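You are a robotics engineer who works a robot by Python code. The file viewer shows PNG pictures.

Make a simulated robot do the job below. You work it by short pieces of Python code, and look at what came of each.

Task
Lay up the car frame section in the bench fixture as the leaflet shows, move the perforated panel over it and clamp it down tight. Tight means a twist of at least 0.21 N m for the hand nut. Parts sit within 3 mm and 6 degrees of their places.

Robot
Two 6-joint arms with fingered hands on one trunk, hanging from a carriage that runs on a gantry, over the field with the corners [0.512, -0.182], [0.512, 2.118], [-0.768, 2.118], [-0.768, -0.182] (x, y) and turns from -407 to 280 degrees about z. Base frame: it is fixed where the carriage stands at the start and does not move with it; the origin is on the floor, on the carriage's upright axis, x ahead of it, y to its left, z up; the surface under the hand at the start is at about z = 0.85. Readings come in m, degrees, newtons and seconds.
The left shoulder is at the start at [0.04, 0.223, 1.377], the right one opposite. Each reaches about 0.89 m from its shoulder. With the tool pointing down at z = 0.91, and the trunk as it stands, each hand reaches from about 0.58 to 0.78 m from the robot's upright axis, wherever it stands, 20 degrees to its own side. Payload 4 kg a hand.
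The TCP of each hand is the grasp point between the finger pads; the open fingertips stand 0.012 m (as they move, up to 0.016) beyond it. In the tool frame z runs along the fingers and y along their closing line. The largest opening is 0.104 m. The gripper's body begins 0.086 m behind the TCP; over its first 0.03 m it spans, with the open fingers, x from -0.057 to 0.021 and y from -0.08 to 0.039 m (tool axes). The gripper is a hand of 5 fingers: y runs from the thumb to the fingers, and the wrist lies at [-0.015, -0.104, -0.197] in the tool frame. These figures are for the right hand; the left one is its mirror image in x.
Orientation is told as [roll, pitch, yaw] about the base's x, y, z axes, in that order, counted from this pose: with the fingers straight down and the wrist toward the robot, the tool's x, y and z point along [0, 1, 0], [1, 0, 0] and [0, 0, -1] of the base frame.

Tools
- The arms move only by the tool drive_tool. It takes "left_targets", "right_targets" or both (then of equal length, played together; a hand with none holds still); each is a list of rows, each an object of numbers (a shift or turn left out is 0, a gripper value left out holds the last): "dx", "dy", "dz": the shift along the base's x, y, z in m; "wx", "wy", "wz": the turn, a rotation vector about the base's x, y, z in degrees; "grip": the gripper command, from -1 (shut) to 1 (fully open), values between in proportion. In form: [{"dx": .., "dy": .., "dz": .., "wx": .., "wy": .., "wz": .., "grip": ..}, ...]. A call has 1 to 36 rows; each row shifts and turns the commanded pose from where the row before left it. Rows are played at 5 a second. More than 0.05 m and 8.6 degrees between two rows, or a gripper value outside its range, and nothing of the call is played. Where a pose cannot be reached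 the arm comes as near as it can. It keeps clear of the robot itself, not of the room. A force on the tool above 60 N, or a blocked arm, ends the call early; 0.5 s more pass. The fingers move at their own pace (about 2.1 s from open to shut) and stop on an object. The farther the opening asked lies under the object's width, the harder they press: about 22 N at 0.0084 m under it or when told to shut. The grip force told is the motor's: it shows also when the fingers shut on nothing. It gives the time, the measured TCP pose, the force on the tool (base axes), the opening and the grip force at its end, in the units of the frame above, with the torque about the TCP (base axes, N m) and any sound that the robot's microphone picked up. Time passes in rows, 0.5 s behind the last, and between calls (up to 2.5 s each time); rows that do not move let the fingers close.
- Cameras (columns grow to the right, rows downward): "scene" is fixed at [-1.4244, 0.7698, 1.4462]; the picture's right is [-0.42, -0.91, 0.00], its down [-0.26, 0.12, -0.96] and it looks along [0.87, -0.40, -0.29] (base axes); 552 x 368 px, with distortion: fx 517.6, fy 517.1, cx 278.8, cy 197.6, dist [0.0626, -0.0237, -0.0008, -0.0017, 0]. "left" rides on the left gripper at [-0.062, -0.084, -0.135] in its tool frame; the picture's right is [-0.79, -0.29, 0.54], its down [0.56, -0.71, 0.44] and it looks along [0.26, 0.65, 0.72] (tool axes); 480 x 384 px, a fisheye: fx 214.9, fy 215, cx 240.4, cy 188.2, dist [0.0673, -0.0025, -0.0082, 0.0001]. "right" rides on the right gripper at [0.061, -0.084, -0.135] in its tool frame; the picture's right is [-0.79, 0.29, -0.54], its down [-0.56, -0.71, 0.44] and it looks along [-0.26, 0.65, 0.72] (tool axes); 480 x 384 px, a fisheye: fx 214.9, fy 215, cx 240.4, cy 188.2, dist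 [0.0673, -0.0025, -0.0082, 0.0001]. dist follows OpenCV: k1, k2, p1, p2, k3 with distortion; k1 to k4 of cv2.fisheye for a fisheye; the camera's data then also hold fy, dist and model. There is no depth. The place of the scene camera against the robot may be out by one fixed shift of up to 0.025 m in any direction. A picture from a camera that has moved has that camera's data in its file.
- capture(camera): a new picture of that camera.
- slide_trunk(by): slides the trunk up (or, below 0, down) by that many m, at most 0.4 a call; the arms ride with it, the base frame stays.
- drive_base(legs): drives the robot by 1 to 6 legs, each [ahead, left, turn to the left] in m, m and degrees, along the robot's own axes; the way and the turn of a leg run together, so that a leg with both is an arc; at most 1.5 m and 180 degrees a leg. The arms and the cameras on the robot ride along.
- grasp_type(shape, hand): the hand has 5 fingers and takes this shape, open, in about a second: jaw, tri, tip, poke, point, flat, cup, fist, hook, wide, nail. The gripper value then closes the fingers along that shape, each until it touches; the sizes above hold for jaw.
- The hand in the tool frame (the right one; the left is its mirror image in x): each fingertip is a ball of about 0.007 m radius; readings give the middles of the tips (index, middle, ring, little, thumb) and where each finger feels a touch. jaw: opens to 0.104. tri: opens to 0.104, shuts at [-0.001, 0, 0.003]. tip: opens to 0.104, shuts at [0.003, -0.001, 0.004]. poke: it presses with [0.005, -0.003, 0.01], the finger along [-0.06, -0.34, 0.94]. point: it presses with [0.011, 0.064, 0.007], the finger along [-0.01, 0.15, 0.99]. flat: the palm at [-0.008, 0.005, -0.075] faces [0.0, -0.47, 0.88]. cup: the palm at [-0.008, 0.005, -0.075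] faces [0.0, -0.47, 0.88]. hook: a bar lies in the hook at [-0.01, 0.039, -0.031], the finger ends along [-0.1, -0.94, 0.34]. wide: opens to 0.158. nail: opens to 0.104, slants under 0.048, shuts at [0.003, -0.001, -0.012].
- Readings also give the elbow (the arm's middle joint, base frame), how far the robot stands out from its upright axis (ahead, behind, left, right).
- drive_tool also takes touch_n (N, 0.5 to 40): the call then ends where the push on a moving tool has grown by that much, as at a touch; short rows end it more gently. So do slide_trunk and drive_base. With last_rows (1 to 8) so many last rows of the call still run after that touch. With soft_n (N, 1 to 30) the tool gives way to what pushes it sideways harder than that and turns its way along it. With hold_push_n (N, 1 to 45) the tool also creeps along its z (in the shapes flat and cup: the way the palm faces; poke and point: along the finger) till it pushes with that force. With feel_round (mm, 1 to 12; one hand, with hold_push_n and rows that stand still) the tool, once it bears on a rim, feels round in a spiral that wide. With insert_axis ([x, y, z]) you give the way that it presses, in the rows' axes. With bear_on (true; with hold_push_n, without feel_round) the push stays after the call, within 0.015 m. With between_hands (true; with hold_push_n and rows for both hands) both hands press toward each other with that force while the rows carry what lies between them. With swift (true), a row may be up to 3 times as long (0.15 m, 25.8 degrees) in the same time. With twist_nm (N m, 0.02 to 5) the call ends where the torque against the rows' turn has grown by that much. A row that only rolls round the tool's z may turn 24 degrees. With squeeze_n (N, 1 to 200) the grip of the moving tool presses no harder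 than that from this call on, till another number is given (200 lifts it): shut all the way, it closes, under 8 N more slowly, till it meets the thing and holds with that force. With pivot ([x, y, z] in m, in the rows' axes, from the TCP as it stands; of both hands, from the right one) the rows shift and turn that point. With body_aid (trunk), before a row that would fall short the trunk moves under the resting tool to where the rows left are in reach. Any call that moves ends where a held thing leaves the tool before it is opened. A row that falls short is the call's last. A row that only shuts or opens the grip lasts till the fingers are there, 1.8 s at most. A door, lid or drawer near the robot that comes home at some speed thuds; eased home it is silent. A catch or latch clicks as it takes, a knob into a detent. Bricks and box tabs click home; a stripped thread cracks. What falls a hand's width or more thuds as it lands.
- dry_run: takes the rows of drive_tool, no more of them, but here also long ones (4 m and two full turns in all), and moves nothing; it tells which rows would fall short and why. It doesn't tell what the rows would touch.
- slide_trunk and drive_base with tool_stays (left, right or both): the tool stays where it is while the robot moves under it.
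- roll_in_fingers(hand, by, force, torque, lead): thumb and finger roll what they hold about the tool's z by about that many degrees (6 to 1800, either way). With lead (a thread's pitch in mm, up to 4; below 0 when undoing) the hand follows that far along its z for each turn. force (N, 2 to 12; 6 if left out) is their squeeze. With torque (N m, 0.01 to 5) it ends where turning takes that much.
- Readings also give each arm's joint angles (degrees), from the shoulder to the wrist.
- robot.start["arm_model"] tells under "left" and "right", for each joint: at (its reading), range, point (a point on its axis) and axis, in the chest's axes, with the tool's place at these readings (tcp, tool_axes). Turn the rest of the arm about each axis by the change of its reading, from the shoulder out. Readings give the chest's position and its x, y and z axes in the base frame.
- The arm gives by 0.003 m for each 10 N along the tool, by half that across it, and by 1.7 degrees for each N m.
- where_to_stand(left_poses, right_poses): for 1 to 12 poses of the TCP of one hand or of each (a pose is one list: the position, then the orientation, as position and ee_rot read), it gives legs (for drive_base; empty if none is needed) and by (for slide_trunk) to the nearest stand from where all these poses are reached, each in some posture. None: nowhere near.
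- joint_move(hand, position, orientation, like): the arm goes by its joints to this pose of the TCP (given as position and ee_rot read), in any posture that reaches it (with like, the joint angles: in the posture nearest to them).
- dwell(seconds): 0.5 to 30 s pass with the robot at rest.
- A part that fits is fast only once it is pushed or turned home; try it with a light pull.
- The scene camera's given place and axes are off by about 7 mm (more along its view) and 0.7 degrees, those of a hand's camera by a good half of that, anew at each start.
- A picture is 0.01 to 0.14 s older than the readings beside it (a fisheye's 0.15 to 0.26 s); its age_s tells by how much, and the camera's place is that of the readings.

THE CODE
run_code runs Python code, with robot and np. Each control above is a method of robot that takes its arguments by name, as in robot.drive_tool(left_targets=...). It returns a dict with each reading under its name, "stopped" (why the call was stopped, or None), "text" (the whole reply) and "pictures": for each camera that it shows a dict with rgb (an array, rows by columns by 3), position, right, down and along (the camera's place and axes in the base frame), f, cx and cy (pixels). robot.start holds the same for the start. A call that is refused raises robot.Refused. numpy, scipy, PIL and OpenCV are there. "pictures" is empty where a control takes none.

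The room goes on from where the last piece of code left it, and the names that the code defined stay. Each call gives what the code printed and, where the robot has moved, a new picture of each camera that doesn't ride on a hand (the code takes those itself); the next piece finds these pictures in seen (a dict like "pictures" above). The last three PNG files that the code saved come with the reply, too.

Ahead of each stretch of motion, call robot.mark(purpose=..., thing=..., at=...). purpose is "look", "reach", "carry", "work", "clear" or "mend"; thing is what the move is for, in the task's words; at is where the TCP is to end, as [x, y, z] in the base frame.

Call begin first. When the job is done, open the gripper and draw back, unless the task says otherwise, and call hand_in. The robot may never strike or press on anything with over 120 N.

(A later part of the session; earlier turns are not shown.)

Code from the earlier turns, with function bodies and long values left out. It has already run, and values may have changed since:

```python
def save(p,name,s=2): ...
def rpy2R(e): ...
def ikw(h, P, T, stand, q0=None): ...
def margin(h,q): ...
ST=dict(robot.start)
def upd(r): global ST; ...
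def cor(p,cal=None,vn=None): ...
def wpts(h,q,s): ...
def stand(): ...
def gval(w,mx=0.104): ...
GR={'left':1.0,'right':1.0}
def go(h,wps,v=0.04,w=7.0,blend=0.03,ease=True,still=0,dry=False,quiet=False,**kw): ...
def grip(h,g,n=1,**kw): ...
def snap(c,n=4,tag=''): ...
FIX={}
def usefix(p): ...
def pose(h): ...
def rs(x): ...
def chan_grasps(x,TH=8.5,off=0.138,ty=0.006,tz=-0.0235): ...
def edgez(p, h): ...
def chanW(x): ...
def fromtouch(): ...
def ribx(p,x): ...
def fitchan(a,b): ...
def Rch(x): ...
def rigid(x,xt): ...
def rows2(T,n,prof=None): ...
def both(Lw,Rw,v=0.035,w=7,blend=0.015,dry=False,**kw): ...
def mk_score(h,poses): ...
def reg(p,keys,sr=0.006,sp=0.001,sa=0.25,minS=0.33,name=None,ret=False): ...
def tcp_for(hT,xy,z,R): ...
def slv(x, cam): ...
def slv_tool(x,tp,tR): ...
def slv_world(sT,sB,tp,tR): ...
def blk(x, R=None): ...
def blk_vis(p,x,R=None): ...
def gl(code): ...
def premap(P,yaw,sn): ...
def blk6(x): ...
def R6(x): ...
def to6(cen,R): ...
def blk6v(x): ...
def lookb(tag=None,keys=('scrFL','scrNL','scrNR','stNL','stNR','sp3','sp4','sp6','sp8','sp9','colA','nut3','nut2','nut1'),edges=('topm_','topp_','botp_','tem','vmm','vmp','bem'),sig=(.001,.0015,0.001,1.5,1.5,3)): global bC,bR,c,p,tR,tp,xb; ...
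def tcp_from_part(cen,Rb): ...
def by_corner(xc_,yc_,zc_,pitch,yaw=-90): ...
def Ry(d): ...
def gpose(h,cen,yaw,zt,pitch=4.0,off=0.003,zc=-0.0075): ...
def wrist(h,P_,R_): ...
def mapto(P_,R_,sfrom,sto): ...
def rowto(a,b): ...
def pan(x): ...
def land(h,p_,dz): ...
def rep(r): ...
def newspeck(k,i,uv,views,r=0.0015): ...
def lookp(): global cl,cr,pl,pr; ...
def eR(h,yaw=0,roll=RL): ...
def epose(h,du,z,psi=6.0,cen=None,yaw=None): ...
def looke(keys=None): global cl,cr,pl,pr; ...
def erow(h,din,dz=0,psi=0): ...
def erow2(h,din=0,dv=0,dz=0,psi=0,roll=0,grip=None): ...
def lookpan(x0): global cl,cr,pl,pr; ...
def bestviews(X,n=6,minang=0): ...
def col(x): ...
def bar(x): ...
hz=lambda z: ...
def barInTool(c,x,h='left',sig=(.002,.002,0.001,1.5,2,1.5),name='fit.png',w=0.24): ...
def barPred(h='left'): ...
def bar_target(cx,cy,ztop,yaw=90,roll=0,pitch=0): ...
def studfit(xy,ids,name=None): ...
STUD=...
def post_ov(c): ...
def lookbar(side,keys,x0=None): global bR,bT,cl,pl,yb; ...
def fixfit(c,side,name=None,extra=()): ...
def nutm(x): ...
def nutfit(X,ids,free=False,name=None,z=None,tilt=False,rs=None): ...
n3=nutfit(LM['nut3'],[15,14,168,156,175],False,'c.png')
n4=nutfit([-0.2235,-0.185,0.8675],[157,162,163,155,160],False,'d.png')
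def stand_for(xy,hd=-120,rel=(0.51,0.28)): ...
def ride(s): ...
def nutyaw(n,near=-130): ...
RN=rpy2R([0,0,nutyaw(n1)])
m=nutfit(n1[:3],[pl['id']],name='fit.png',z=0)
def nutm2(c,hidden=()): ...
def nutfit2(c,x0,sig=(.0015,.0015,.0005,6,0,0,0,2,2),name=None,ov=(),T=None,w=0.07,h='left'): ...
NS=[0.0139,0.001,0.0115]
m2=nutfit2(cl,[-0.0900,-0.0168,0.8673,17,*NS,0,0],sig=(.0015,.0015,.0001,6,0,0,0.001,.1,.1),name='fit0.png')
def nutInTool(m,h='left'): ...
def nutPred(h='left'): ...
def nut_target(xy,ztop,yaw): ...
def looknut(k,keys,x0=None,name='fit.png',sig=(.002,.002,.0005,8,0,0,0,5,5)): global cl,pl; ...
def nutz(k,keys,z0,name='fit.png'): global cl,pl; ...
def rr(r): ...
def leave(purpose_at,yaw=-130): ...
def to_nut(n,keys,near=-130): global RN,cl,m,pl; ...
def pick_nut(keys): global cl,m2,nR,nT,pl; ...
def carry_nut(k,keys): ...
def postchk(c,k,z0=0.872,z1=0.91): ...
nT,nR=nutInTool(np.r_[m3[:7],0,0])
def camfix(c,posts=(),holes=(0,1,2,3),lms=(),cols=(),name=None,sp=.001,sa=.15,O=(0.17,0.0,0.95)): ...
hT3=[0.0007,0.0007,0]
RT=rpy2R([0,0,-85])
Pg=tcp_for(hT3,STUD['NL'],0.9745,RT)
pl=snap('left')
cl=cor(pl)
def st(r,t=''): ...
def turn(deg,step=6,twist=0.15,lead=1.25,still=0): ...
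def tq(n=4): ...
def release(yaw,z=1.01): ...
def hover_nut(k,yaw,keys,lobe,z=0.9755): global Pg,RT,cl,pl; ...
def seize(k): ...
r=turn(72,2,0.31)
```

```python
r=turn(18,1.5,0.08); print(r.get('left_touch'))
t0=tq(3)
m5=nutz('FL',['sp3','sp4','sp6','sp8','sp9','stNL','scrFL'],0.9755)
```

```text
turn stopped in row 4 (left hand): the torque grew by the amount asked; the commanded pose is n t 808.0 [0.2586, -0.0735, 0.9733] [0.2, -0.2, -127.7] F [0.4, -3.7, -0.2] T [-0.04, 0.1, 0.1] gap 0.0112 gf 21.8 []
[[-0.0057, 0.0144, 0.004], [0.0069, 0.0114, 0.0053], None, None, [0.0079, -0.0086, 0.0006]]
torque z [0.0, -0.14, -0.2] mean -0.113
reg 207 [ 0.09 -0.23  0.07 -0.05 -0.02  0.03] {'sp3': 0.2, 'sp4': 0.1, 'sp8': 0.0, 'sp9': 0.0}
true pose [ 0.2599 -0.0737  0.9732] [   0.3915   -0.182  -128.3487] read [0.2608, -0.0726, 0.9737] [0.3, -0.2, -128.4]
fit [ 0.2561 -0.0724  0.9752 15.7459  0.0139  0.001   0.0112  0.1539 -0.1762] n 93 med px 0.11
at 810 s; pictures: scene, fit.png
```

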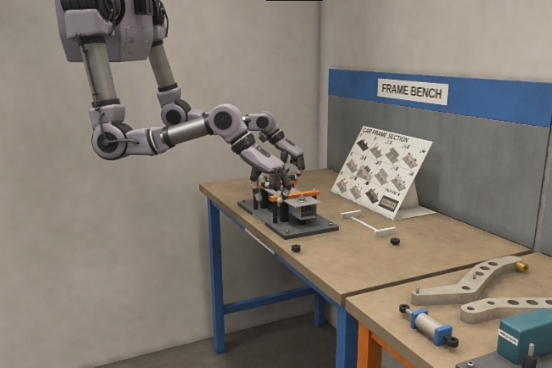

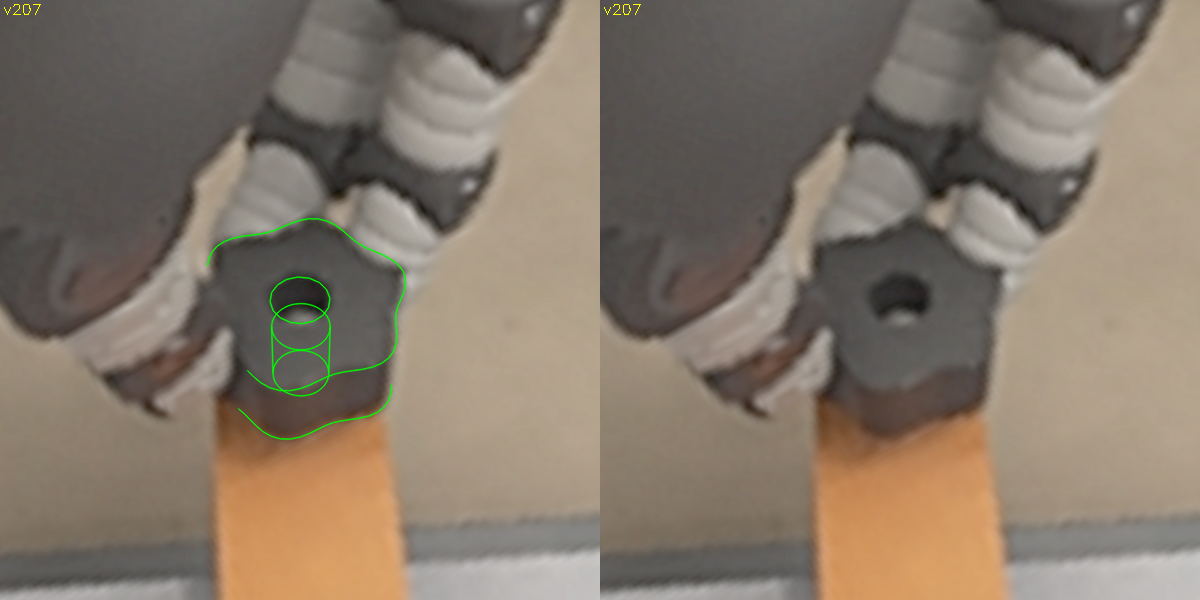

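```python
release(-110.4,1.03)
def to_nut3(n,keys,near=-125):
    global pl,cl,RN,m
    robot.mark(purpose='reach',thing='hand nut',at=[float(n[0]),float(n[1]),0.866])
    ride(stand_for(n[:2],rel=(0.51,0.30)))
    yw=n[3]+60*round((near-n[3])/60); RN=rpy2R([0,0,yw]); Pg=tcp_for(hT3,n[:2],0.865,RN); print('yaw',yw)
    r=go('left',[(Pg+[0,0,0.11],RN,gval(0.044)),(Pg+[0,0,0.03],RN,gval(0.044))],v=0.04,blend=0.02,still=3,quiet=True); st(r)
    pl=snap('left'); save(pl,'l.png'); reg(pl,keys); usefix(pl); cl=cor(pl)
    m=nutfit2(cl,[*n[:4],*NS,0,0],sig=(.002,.002,.0001,4,0,0,0,.1,.1),name='fit.png')
to_nut3(n4,['sq1','sq2','sq5'])
```

```text
stopped: None; time_s: 811.5; robot x, y, heading: [0.2543, 0.5243, -119.8]; chest position: [0.2545, 0.525, 1.5418]; left_position: [0.2592, -0.0727, 0.9736]; left_ee_rot: [0.4, -0.2, -128.3]; left_force: [0.2, 0.2, 0.0]; left_wrist_torque: [0.02, -0.01, -0.01]; left_finger_gap: 0.0435; left_grip_force: 0.1; left_joint angles: [6.1, 6.7, 0.0, 84.2, 13.1, -53.6, -11.4]
  + left_mean force [3.32, -1.93, -1.74]
  + right_mean force [-0.04, -0.11, -0.23]
  + left joints allow a turn about the tool's z of [100.0, -140.0]
tips [[-0.0076, 0.0279, 0.0042], [0.0108, 0.0289, 0.0045], [0.0256, -0.0071, -0.0555], [0.0417, -0.0089, -0.0628], [0.0004, -0.0291, 0.003]]
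check: rows 5 margin 25 err 0.0000 maxx 0.43 elbow z 1.20 wrist 55 [  5.   2.   0.  94.  -4. -62.  11.]
  t 812.8 [0.2583, -0.0725, 1.0294] [-0.4, -0.1, -109.8] F [-0.2, 0.3, -0.1] T [0.08, 0.01, 0.03] gap 0.0432 gf 0.1 []
ride None [-0.2269, 0.4032, -119.4] [-0.2191, -0.1914, 1.0286]
yaw -110.35423783222502
check: rows 5 margin 24 err 0.0000 maxx -0.05 elbow z 1.20 wrist 36 [  8.   1.   0.  64.  -8. -36.  14.]
  t 818.2 [-0.2259, -0.1829, 0.8942] [0.2, 0.2, -110.6] F [0.09, -0.41, -0.27] T [0.05, 0.03, -0.01] gap 0.044 gf 0.0 []
reg 208 [ 2.18  0.97  0.27  0.05 -0.06 -0.03] {'sq5': 0.1}
true pose [-0.2243 -0.1832  0.8943] [   0.2758    0.2861 -110.5802] read [-0.2259, -0.1829, 0.8942] [0.2, 0.2, -110.6]
fit [-0.2224 -0.1835  0.8674  9.0318  0.0139  0.001   0.0112  0.0266 -0.0061] n 100 med px 0.12
at 818 s; pictures: scene, l.png, fit.png
```

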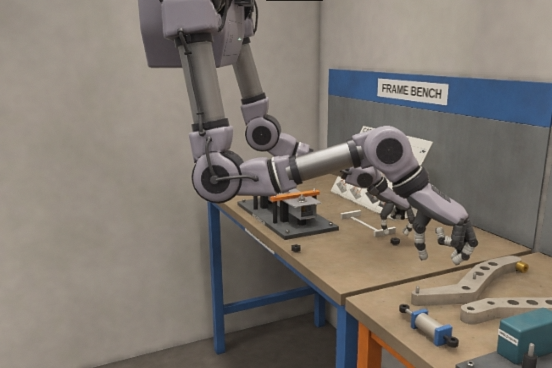

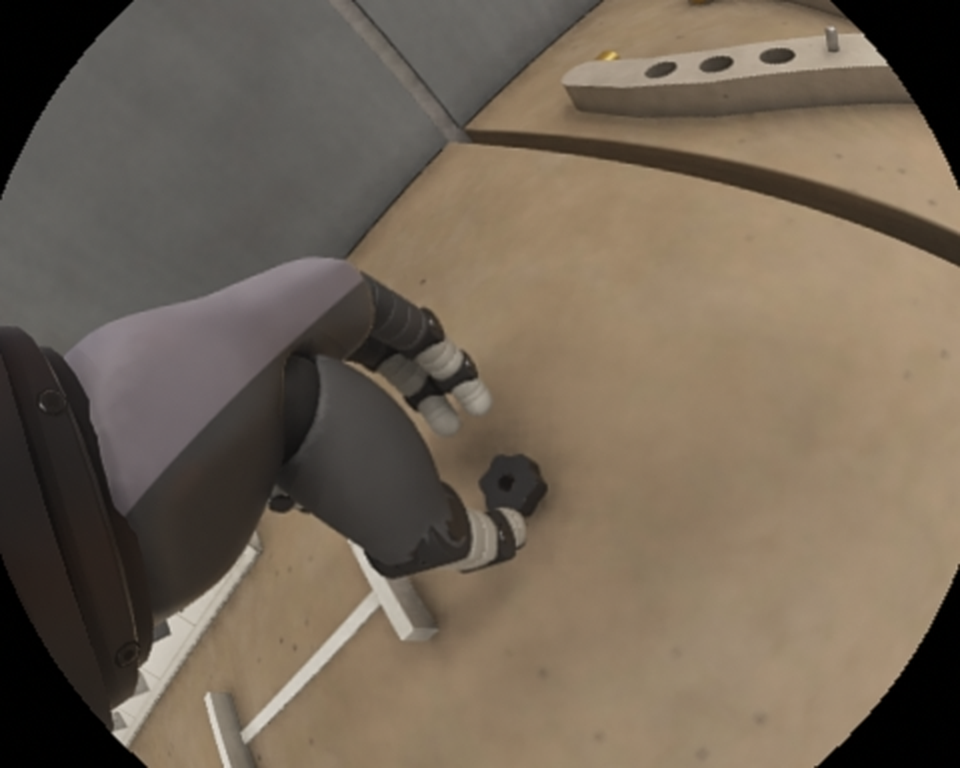

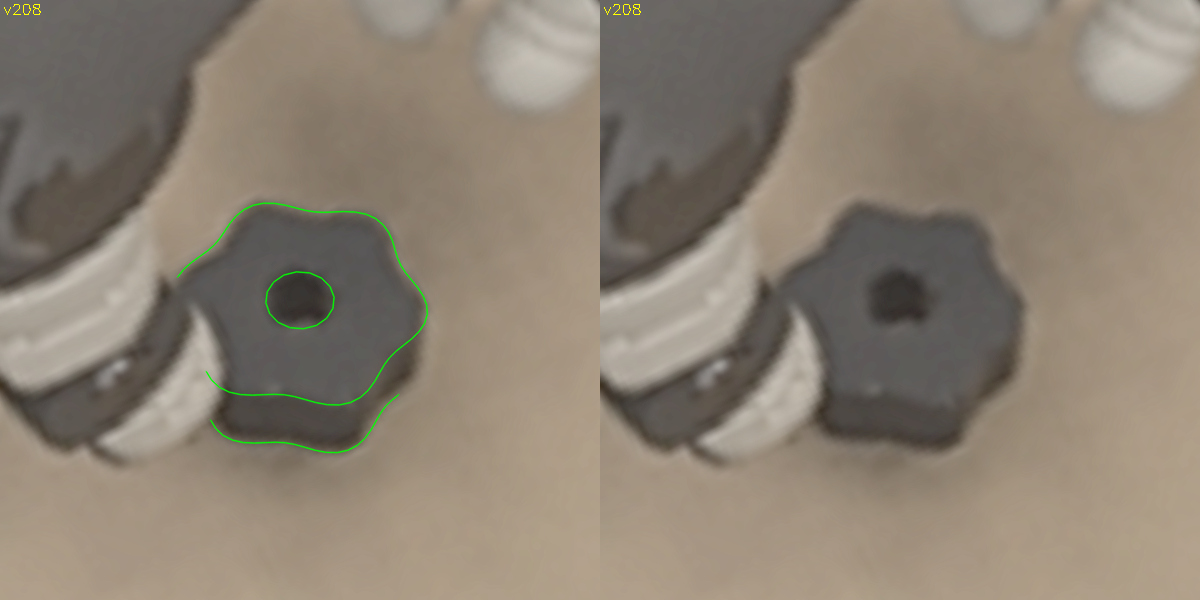

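```python
def pick_nut3(keys):
    global pl,cl,nT,nR,m2
    Pg=tcp_for([0.0003,0.001,0],m[:2],0.8655,RN)
    r=go('left',[(Pg+[0,0,0.016],RN,None),(Pg,RN,None)],v=0.007,blend=0.004,still=1,touch_n=4,quiet=True); st(r)
    r=upd(robot.drive_tool(left_targets=[dict(grip=-1),dict(dx=0),dict(dx=0)],squeeze_n=12)); GR['left']=-1; st(r,'grip'); print(r['left_touch'],r['left_fingertips'])
    FIX.pop('left',None); pl=snap('left'); reg(pl,keys); usefix(pl); cl=cor(pl); P,R=pose('left'); c0=P+R@np.array([0.0003,0.0012,0])
    m2=nutfit2(cl,[c0[0],c0[1],0.8673,m[3],*NS,0,0],sig=(.0015,.0015,.0001,6,0,0,0,.1,.1),name='fit0.png'); nT,nR=nutInTool(m2); print('in tool',nT)
    return r['stopped'] is None and 0.016<r['left_finger_gap']<0.029
def carry_nut3(k,keys,yaw=-87):
    robot.mark(purpose='carry',thing='hand nut',at=[float(STUD[k][0]),float(STUD[k][1]),0.98])
    P0,R0_=pose('left')
    r=go('left',[(P0+[0,0,0.015],None,None),([P0[0],P0[1],1.03],yaw,None)],v=0.04,blend=0.01,quiet=True); st(r); assert r['stopped'] is None and r['left_finger_gap']>0.015
    ride(stand_for(STUD[k],rel=(0.51,0.30)))
    Ph,RP=nut_target(STUD[k],0.990,yaw)
    r=go('left',[(Ph+[0,0,0.033],RP,None),(Ph+[0,0,0.006],RP,None),(Ph,RP,None)],v=0.015,blend=0.004,still=2,quiet=True); st(r); print(r['left_touch'])
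    m3=looknut(k,keys,sig=(.002,.002,.0003,8,0,0,0,1,1)); save(pl,'l.png'); return m3
if pick_nut3(['sq5']):
    KFR=['sq5','sq1','sq3','sp8','sp9','sp6','scrFR']
    m3=carry_nut3('FR',KFR)
```

```text
check: rows 6 margin 24 err 0.0000 maxx -0.05 elbow z 1.21 wrist 29 [ 10.   1.   0.  55. -10. -29.  16.]
  t 819.9 [-0.2214, -0.185, 0.8672] [-0.3, -0.2, -110.1] F [-0.1, 0.0, -0.5] T [0.0, 0.02, -0.04] gap 0.044 gf 0.1 []
grip  t 821.8 [-0.2213, -0.1848, 0.8671] [-0.3, -0.2, -110.1] F [-0.09, 0.05, 0.05] T [0.0, -0.01, -0.02] gap 0.0228 gf 8.8 []
[[-0.0062, 0.0108, 0.0046], [0.0071, 0.0104, 0.0038], None, None, [-0.0005, -0.0151, 0.002]] [[-0.007, 0.0159, 0.0038], [0.0103, 0.014, 0.0028], [0.026, -0.0069, -0.0598], [0.0419, -0.0102, -0.0655], [0.0006, -0.021, 0.0019]]
reg 209 [ 0.03  0.89 -0.15  0.    0.01  0.03] {'sq5': 0.0}
true pose [-0.2213 -0.1839  0.8665] [  -0.2687   -0.1502 -110.034 ] read [-0.2213, -0.1848, 0.8671] [-0.3, -0.2, -110.1]
fit [-0.2216 -0.1828  0.8672  4.6752  0.0139  0.001   0.0112  0.0243 -0.0229] n 92 med px 0.09
in tool [-0.0007 -0.0009 -0.0007]
check: rows 6 margin 19 err 0.0000 maxx -0.05 elbow z 1.20 wrist 33 [  6.  -4.   0.  90. -25. -65.  36.]
  t 823.5 [-0.2222, -0.1835, 1.0299] [-0.3, -0.2, -86.9] F [0.5, -0.1, -0.6] T [0.04, -0.02, -0.02] gap 0.0202 gf 12.1 []
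ride None [0.0738, 0.5256, -120.2] [0.0736, -0.0658, 1.0303]
check: rows 5 margin 19 err 0.0000 maxx 0.25 elbow z 1.20 wrist 58 [  6.  -2.   0.  82. -25. -58.  41.]
  t 827.9 [0.0873, -0.0725, 0.9893] [-0.2, -0.2, -87.2] F [-0.1, -0.01, -0.41] T [-0.03, 0.0, -0.01] gap 0.0192 gf 12.5 []
[[-0.0058, 0.0126, 0.0048], [0.007, 0.0102, 0.0042], None, None, [-0.001, -0.0157, 0.0038]]
reg 210 [ 0.67 -0.24 -0.08 -0.03 -0.07 -0.  ] {'sp9': 0.0, 'scrFR': 0.1}
true pose [ 0.088  -0.073   0.9894] [ -0.098   -0.2169 -87.1891] read [0.0873, -0.0725, 0.9893] [-0.2, -0.2, -87.2]
fit [ 0.0866 -0.0722  0.9897 30.9001  0.0139  0.001   0.0112  0.6781 -0.6446] n 84 med px 0.10
nut top - stud mm [0.27 0.17] top 0.9897 bottom [0.46 0.37] in tool [-1.4 -0.9 -0.3]
at 828 s; pictures: scene, fit0.png, fit.png, l.png
```

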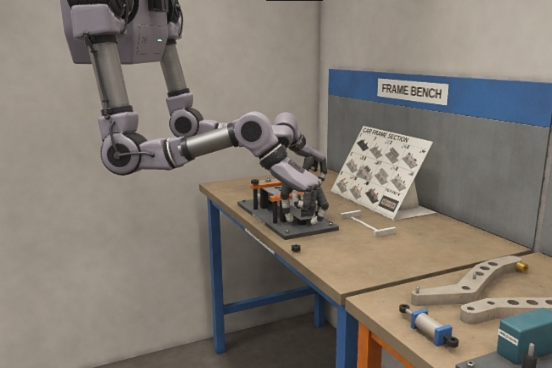

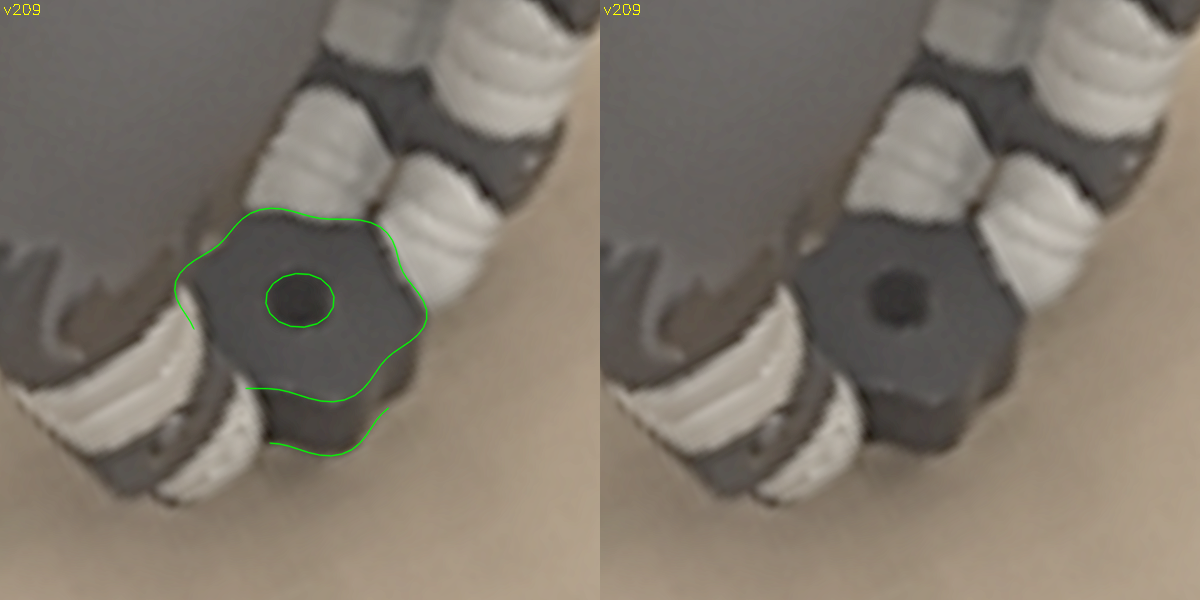

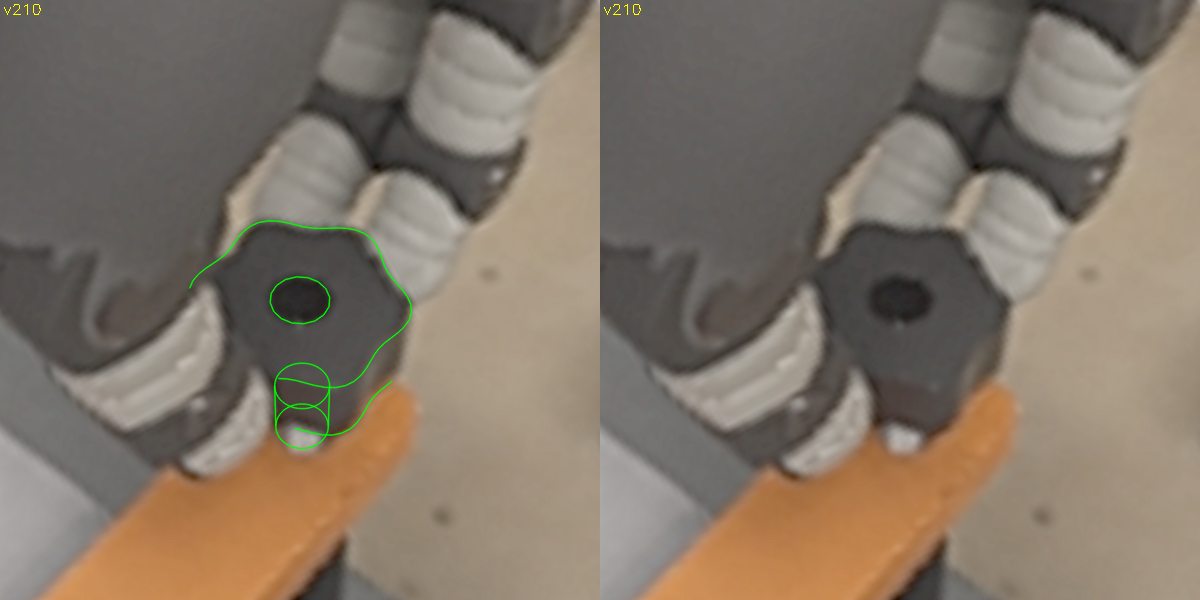

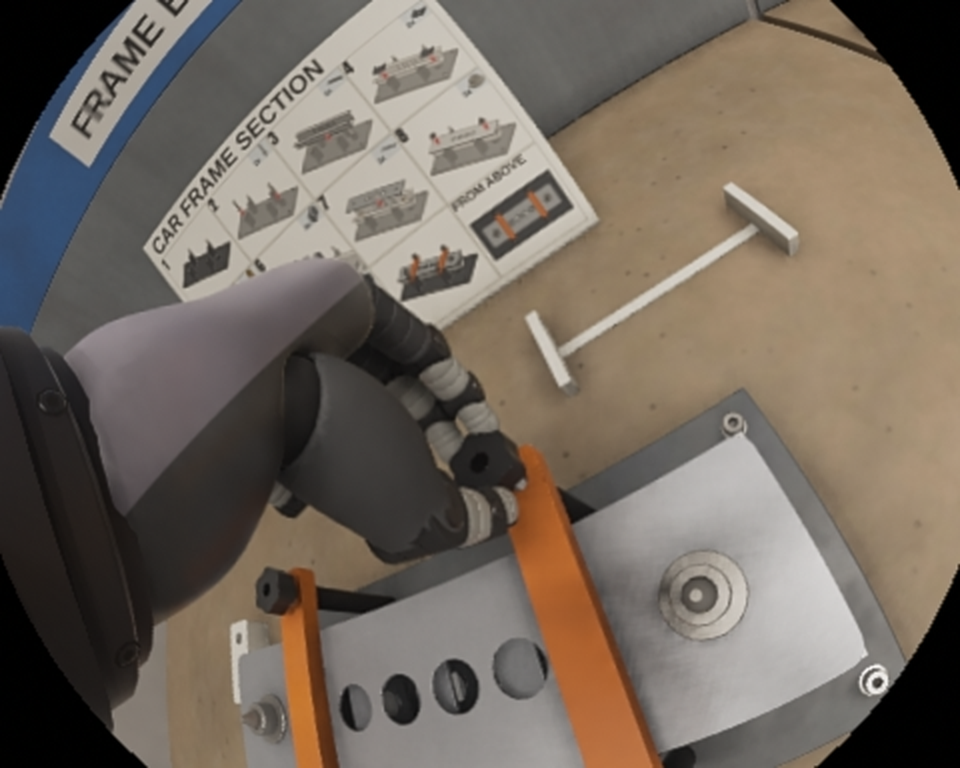

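```python
nT,nR=nutInTool(np.r_[m3[:7],0,0])
def push(d=(0,0),n=10,f=2.5):
    r=upd(robot.drive_tool(left_targets=[dict(dx=d[0]/2,dy=d[1]/2)]*2+[dict(dx=0)]*(n-2),hold_push_n=f)); FIX.pop('left',None); st(r,'push'); return r
r=push((-0.0002,-0.0002),12)
m5=looknut('FR',KFR+['scrNR'],sig=(.002,.002,.0003,8,0,0,0,2,2))
```

```text
push  t 830.6 [0.087, -0.0742, 0.9808] [-0.2, -0.3, -87.2] F [0.44, -0.2, 0.66] T [-0.03, -0.01, 0.0] gap 0.0193 gf 12.0 []
reg 211 [ 0.68  0.5  -0.35  0.06 -0.1  -0.07] {'sp9': 0.0, 'scrFR': 0.1}
true pose [ 0.0876 -0.0737  0.9801] [ -0.0647  -0.1466 -87.2259] read [0.087, -0.0742, 0.9808] [-0.2, -0.3, -87.2]
fit [ 0.0869 -0.0733  0.9802 30.4016  0.0139  0.001   0.0112  0.1596  0.178 ] n 85 med px 0.10
nut top - stud mm [ 0.58 -0.88] top 0.9802 bottom [ 0.53 -0.83] in tool [-0.7 -0.4 -0.1]
at 831 s; pictures: scene, fit.png
```

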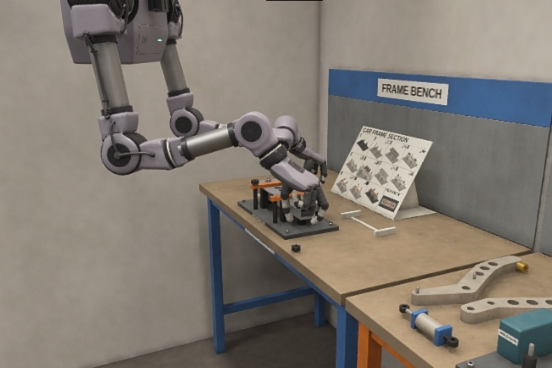

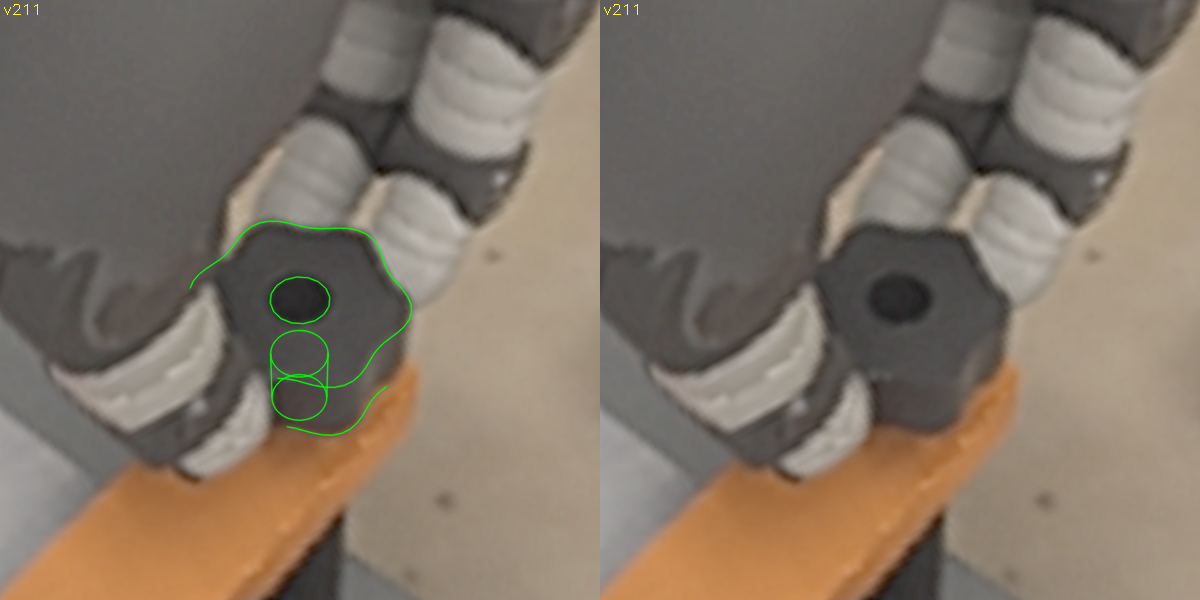

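```python
q=None
for yw in(-27,-45,-60,-87,-147,-207,-225,-240):
    q,e=ikw('left',[*STUD['FR'],0.978],rpy2R([0,0,yw]),stand(),q); print(yw,q.round(0),round(margin('left',q)),round(e,4),'elbow',wpts('left',q,stand())[2].round(2))
print(robot.dry_run(left_targets=[dict(wz=-20)]*6)['text'][:200])
robot.mark(purpose='work',thing='hand nut',at=[*STUD['FR'],0.975])
r=upd(robot.drive_tool(left_targets=[dict(wz=-4)]+[dict(wz=-8)]*14+[dict(wz=-4)],hold_push_n=2.5,twist_nm=0.15)); st(r); print(r['left_touch'])
m5=nutz('FR',KFR+['scrNR','scrFL','sp3','sp4'],0.9805)
```

```text
-27 [ 22.  -7.   0.  55. -44. -84. 104.] 16 0.0 elbow [0.13 0.26 1.24]
-45 [ 16.  -7.   0.  64. -44. -75.  87.] 16 0.0 elbow [0.15 0.29 1.22]
-60 [ 11.  -6.   0.  70. -41. -67.  72.] 17 0.0 elbow [0.17 0.31 1.21]
-87 [  6.  -2.   0.  80. -26. -56.  42.] 21 0.0 elbow [0.2  0.33 1.2 ]
-147 [  8.  13.   0.  84.  32. -60. -33.] 36 0.0 elbow [0.28 0.28 1.21]
-207 [ 29.  15.   0.  55.  50. -89. -97.] 26 0.0 elbow [0.23 0.17 1.27]
-225 [  40.   13.    0.   37.   43.  -94. -118.] 21 0.0 elbow [0.19 0.13 1.3 ]
-240 [  57.   10.    0.    2.   33.  -87. -140.] 0 0.0086 elbow [0.15 0.09 1.39]
every row is in reach
left fingertips at the last pose, as now bent (base frame): [[0.076, -0.06, 0.975], [0.07, -0.076, 0.975], [0.079, -0.1, 1.045], [0.074, -0.115, 1.05], [0.105, -0.082, 0.976]]
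  t 834.2 [0.0858, -0.074, 0.9799] [-0.3, -0.6, 153.0] F [-2.6, -0.5, 1.2] T [0.03, 0.03, 0.0] gap 0.0197 gf 12.5 []
[[-0.0058, 0.0121, 0.0034], [0.007, 0.0102, 0.0039], None, None, [-0.0009, -0.0136, 0.0033]]
reg 212 [ 3.47 -0.14 -0.14 -0.   -0.1   0.29] {'sp8': 0.4, 'sp9': 0.4}
true pose [ 0.0891 -0.0733  0.9791] [ -0.3114  -0.4712 153.2823] read [0.0858, -0.074, 0.9799] [-0.3, -0.6, 153.0]
fit [ 0.0863 -0.0723  0.9773 16.8981  0.0139  0.001   0.0112 -0.1295  1.095 ] n 72 med px 0.21
at 834 s; pictures: scene, fit.png
```

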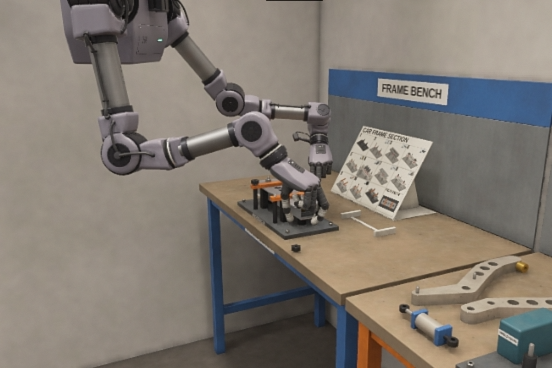

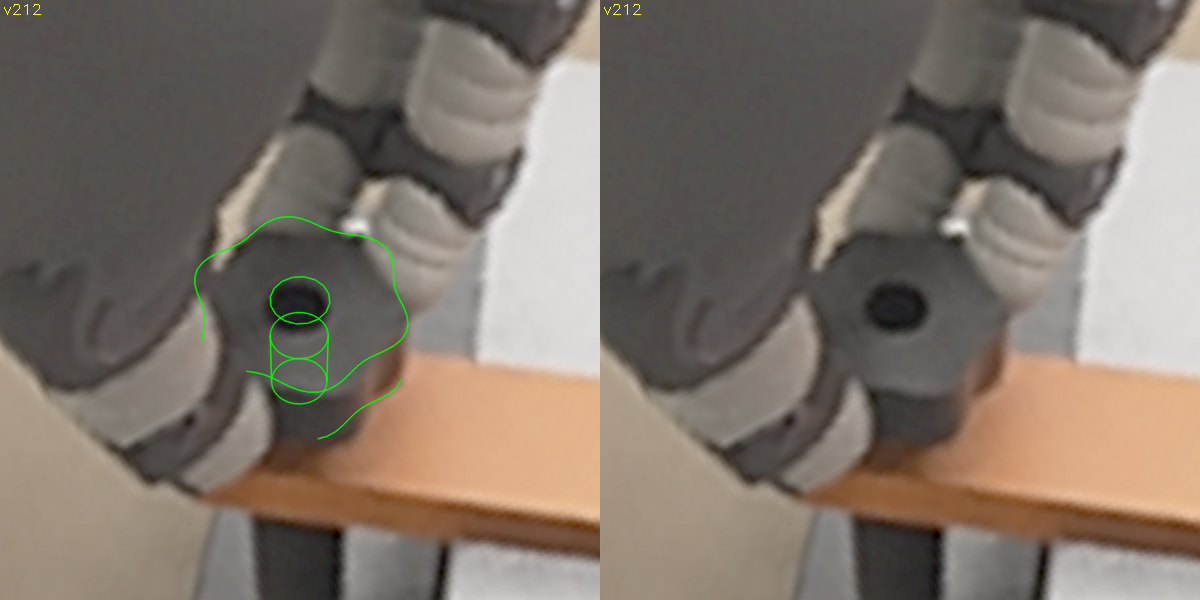

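```python
def yawnow():
    y=ST['left_ee_rot'][2]; return y-360 if y>60 else y
def rollrows(deg,mx=22):
    n=int(np.ceil(abs(deg)/mx+1.0)); w=np.ones(n); w[0]=0.5; w[-1]=0.5; w=w/w.sum()*deg
    R=pose('left')[1]; ax=R[:,2]
    return [dict(wx=float(-a*ax[0]),wy=float(-a*ax[1]),wz=float(-a*ax[2])) if False else dict(wz=float(a)) for a in w]
def rewind(y0,shift=(0,0,0),sq=12):
    rows=[dict(grip=float(gval(0.040)),dx=float(shift[0]),dy=float(shift[1]),dz=float(shift[2]))]+rollrows(y0-yawnow())+[dict(dx=0),dict(grip=-1)]
    r=upd(robot.drive_tool(left_targets=rows,squeeze_n=sq)); GR['left']=-1; FIX.pop('left',None); st(r,'rewind'); return r
def stroke(deg,twist=0.15,mx=15):
    r=upd(robot.drive_tool(left_targets=rollrows(-deg,mx),twist_nm=twist)); FIX.pop('left',None); st(r,'stroke'); return r
r=rewind(-27,(0,0.0005,-0.0003)); print(r['left_touch'])
m5=nutz('FR',KFR+['scrNR','scrFL','sp3','sp4'],0.9805); save(pl,'l.png')
```

```text
rewind  t 840.1 [0.088, -0.073, 0.9784] [-0.3, -0.1, -27.0] F [0.72, -0.08, 0.15] T [-0.04, 0.0, 0.02] gap 0.0189 gf 9.3 []
[[-0.0063, 0.0117, 0.0049], [0.0067, 0.0114, 0.0038], None, None, [-0.0004, -0.016, 0.0028]]
reg 213 [-0.11  0.46  0.13  0.03  0.01 -0.09] {'sp8': 0.2, 'sp9': 0.1, 'sp6': 0.1, 'scrFR': 0.1}
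true pose [ 0.0873 -0.0729  0.9785] [ -0.1982  -0.1242 -27.0688] read [0.088, -0.073, 0.9784] [-0.3, -0.1, -27.0]
fit [ 0.0863 -0.0725  0.9806 31.4434  0.0139  0.001   0.0112 -0.0128  0.1938] n 80 med px 0.10
at 840 s; pictures: scene, fit.png, l.png
```

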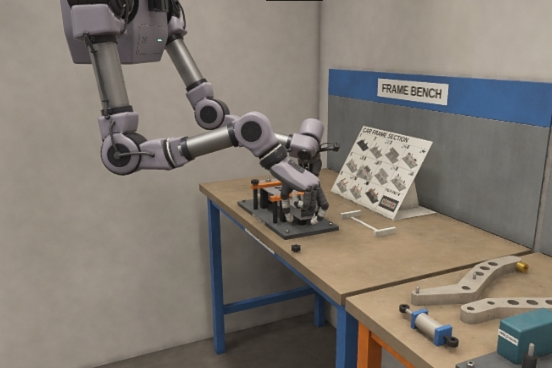

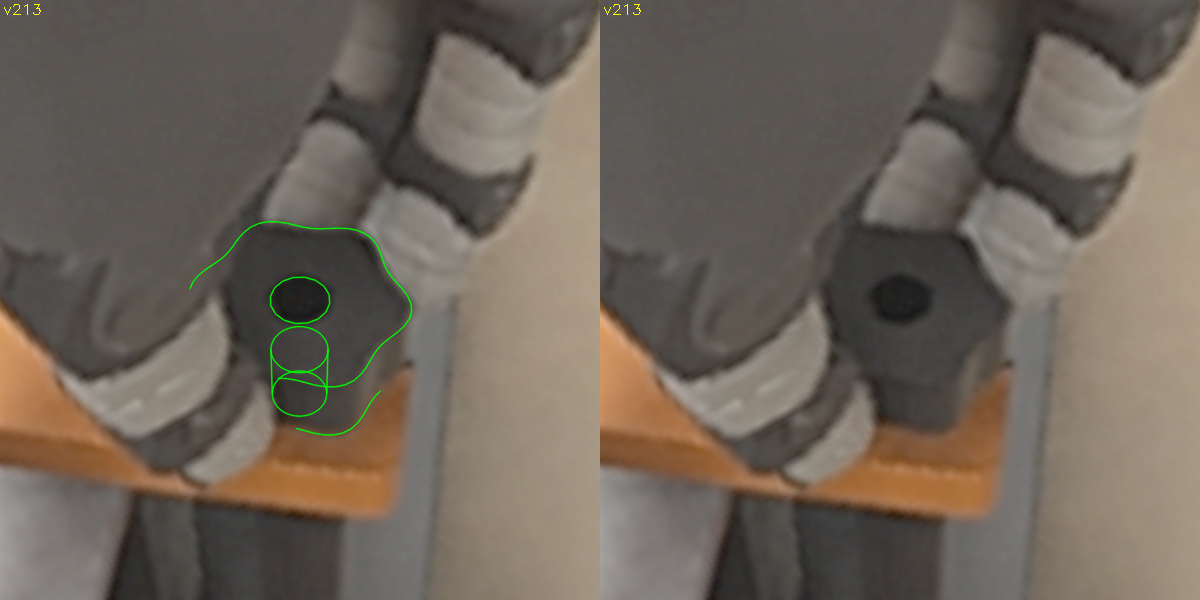

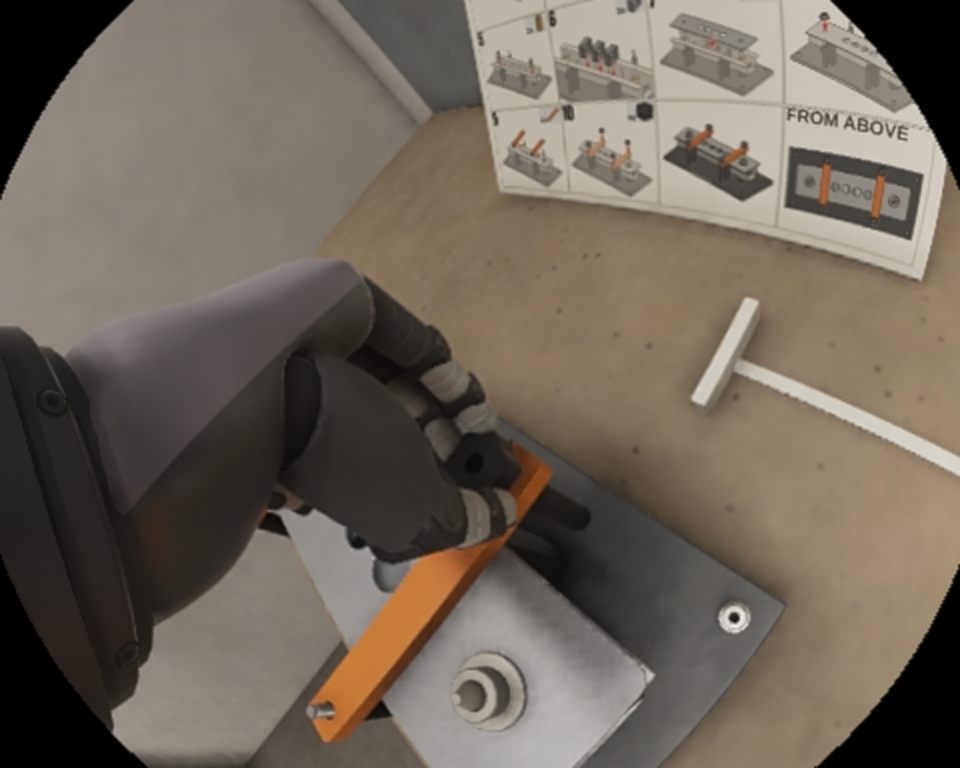

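```python
def rundown(k,keys,n,z,y0=-27,dz=-0.0005,last_rewind=False):
    for i in range(n):
        r=stroke(180)
        if r['stopped']: print('STOP',r['stopped']); return False
        z-=0.000625
        if i<n-1 or last_rewind:
            r=rewind(y0,(0,0,dz))
            if r['stopped'] or not 0.015<r['left_finger_gap']<0.026: print('STOP',r['stopped']); return False
            mm=nutz(k,keys,z)
            if abs(mm[2]-z)>0.0015: print('height differs',mm[2],z); return False
    return True
KFR2=['sp8','sp9','sp6','scrFR','sp3','sp4']
ok=rundown('FR',KFR2,7,0.9806)
```

```text
stroke  t 843.1 [0.0866, -0.0731, 0.9781] [0.1, -0.7, 153.0] F [-0.2, 1.4, -0.7] T [0.03, 0.04, 0.06] gap 0.0197 gf 12.2 []
rewind  t 848.1 [0.0867, -0.0734, 0.9785] [-0.4, -0.3, -27.0] F [0.22, -0.23, -0.19] T [-0.03, -0.01, -0.02] gap 0.0228 gf 7.8 []
reg 214 [ 0.09  0.93  0.07  0.07 -0.02 -0.05] {'sp8': 0.1, 'sp9': 0.0, 'sp6': 0.1, 'scrFR': 0.1}
true pose [ 0.0863 -0.0733  0.9782] [ -0.3251  -0.2556 -27.0301] read [0.0867, -0.0734, 0.9785] [-0.4, -0.3, -27.0]
fit [ 0.0863 -0.0724  0.9802 32.8481  0.0139  0.001   0.0112 -0.0217  0.1244] n 80 med px 0.09
stroke  t 851.6 [0.0864, -0.0724, 0.9784] [-0.3, -0.1, 153.1] F [1.6, 0.3, 0.1] T [0.0, 0.01, 0.03] gap 0.0228 gf 8.8 []
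rewind  t 857.4 [0.0873, -0.0718, 0.9775] [-0.1, -0.1, -27.2] F [0.05, 0.27, 0.37] T [0.02, 0.0, 0.02] gap 0.0213 gf 11.2 []
reg 215 [-0.43  0.37  0.1   0.02  0.07 -0.06] {'sp8': 0.1, 'sp9': 0.1, 'sp6': 0.2, 'scrFR': 0.1}
true pose [ 0.087  -0.0719  0.9777] [ -0.0981   0.0584 -27.2239] read [0.0873, -0.0718, 0.9775] [-0.1, -0.1, -27.2]
fit [ 0.0863 -0.0725  0.9796 35.2072  0.0139  0.001   0.0112 -0.0701  0.0698] n 82 med px 0.10
stroke  t 860.5 [0.0859, -0.0728, 0.9781] [-0.2, -0.5, 152.8] F [-2.4, -2.3, -0.1] T [0.02, 0.04, 0.05] gap 0.0206 gf 12.0 []
rewind  t 865.7 [0.0871, -0.0734, 0.9771] [-0.2, -0.3, -27.0] F [0.38, -0.25, 0.17] T [0.01, -0.04, 0.02] gap 0.0197 gf 9.1 []
reg 216 [-0.16  0.39 -0.18  0.07  0.06 -0.  ] {'sp8': 0.1, 'sp9': 0.0, 'sp6': 0.2, 'scrFR': 0.0}
true pose [ 0.0869 -0.0732  0.977 ] [ -0.142   -0.1748 -27.0229] read [0.0871, -0.0734, 0.9771] [-0.2, -0.3, -27.0]
fit [ 0.0863 -0.0725  0.9791 35.4085  0.0139  0.001   0.0112 -0.0957  0.0849] n 80 med px 0.10
stroke  t 868.8 [0.0864, -0.0715, 0.9777] [-0.1, -0.2, 152.9] F [-0.2, 0.5, -0.3] T [0.01, 0.05, 0.0] gap 0.0178 gf 8.1 []
rewind  t 873.8 [0.0878, -0.073, 0.9768] [-0.4, -0.3, -27.0] F [0.12, 0.09, 0.08] T [0.04, 0.04, -0.01] gap 0.0216 gf 8.3 []
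reg 217 [-0.52  0.28  0.01  0.04  0.03  0.11] {'sp8': 0.1, 'sp9': 0.1, 'sp6': 0.1, 'scrFR': 0.0, 'sp3': 0.2}
true pose [ 0.0869 -0.073   0.9769] [ -0.3197  -0.207  -26.8404] read [0.0878, -0.073, 0.9768] [-0.4, -0.3, -27.0]
fit [ 0.0863 -0.0724  0.9785 35.0349  0.0139  0.001   0.0112 -0.0219  0.1112] n 81 med px 0.10
stroke  t 876.9 [0.0874, -0.0727, 0.9764] [0.1, -0.4, 153.2] F [-0.2, 0.7, -0.5] T [0.01, 0.02, -0.02] gap 0.0205 gf 8.2 []
rewind  t 881.9 [0.0853, -0.0738, 0.9756] [-0.5, -0.3, -27.1] F [0.22, 0.18, 0.06] T [0.0, 0.0, -0.03] gap 0.0224 gf 11.9 []
reg 218 [ 1.12 -0.11  0.49 -0.08 -0.14  0.05] {'sp8': 0.1, 'sp9': 0.1, 'sp6': 0.1, 'scrFR': 0.0}
true pose [ 0.0867 -0.0731  0.976 ] [ -0.4477  -0.3728 -27.0369] read [0.0853, -0.0738, 0.9756] [-0.5, -0.3, -27.1]
fit [ 0.0863 -0.0723  0.9769 36.595   0.0139  0.001   0.0112 -0.0021  0.1471] n 77 med px 0.09
stroke  t 884.9 [0.0856, -0.0738, 0.9753] [0.2, -0.4, 153.0] F [-1.8, 2.4, 0.9] T [0.01, 0.0, 0.04] gap 0.022 gf 11.5 []
rewind  t 889.9 [0.0873, -0.0736, 0.9754] [-0.4, -0.3, -27.2] F [0.53, 0.03, 0.12] T [0.0, 0.0, 0.03] gap 0.0241 gf 12.3 []
reg 219 [ 1.04 -0.19  0.45 -0.09 -0.16  0.04] {'sp8': 0.1, 'sp9': 0.1, 'sp6': 0.1, 'scrFR': 0.0}
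true pose [ 0.0875 -0.0738  0.9756] [ -0.3625  -0.4446 -27.1459] read [0.0873, -0.0736, 0.9754] [-0.4, -0.3, -27.2]
fit [ 0.0863 -0.0721  0.9765 36.8137  0.0139  0.001   0.0112  0.02    0.1241] n 77 med px 0.10
stroke  t 893.0 [0.0856, -0.0713, 0.9753] [-0.2, -0.5, 152.8] F [-1.0, 3.2, 1.3] T [0.03, -0.02, 0.03] gap 0.0207 gf 12.2 []
at 893 s; pictures: scene, fit.png
```

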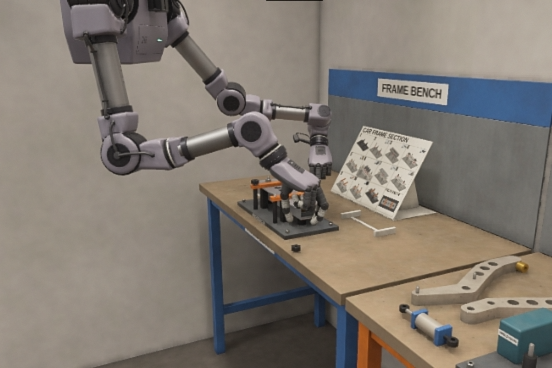

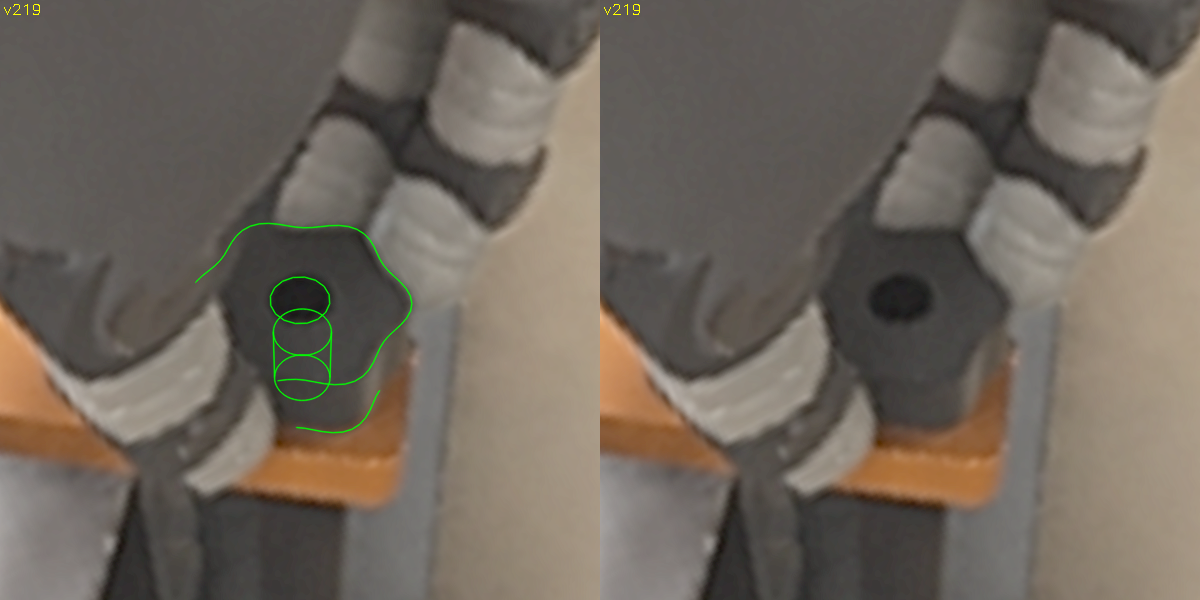

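```python
def release2(yaw,z=1.03):
    FIX.pop('left',None); P0,R0_=pose('left'); robot.mark(purpose='clear',thing='hand nut',at=[float(P0[0]),float(P0[1]),z])
    r=upd(robot.drive_tool(left_targets=[dict(grip=float(gval(0.042)))])); GR['left']=gval(0.042); FIX.pop('left',None)
    rows=[dict(dz=0.008),dict(dz=0.016)]; d=yaw-yawnow(); n=max(3,int(np.ceil(abs(d)/8.4))); 
    rows+=[dict(dz=(z-ST['left_position'][2]-0.024)/n,wz=d/n)]*n
    r=upd(robot.drive_tool(left_targets=rows)); st(r)
release2(-147.3)
to_nut3(n3,['scrNR'],near=-140)
```

```text
t 897.1 [0.0872, -0.072, 1.0294] [-0.3, -0.4, -147.1] F [0.4, -0.3, 0.2] T [0.03, -0.05, 0.02] gap 0.0425 gf 0.0 []
ride None [-0.14, 0.6984, -120.1] [-0.1237, 0.1032, 1.0294]
yaw -147.32403318649267
check: rows 5 margin 32 err 0.0000 maxx 0.07 elbow z 1.21 wrist 47 [ 11.   9.   0.  66.  34. -47. -43.]
  t 900.9 [-0.1398, 0.1145, 0.8951] [0.1, -0.1, -147.5] F [0.13, -0.22, -0.17] T [0.01, 0.01, 0.0] gap 0.044 gf 0.0 []
reg 220 [ 0.14  0.44 -0.28  0.02  0.03  0.06] {'scrNR': 0.0}
true pose [-0.14    0.115   0.8947] [   0.0972   -0.0635 -147.4148] read [-0.1398, 0.1145, 0.8951] [0.1, -0.1, -147.5]
fit [-0.1384  0.1133  0.8673 33.2962  0.0139  0.001   0.0112  0.0008 -0.0118] n 98 med px 0.10
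at 901 s; pictures: scene, l.png, fit.png
```

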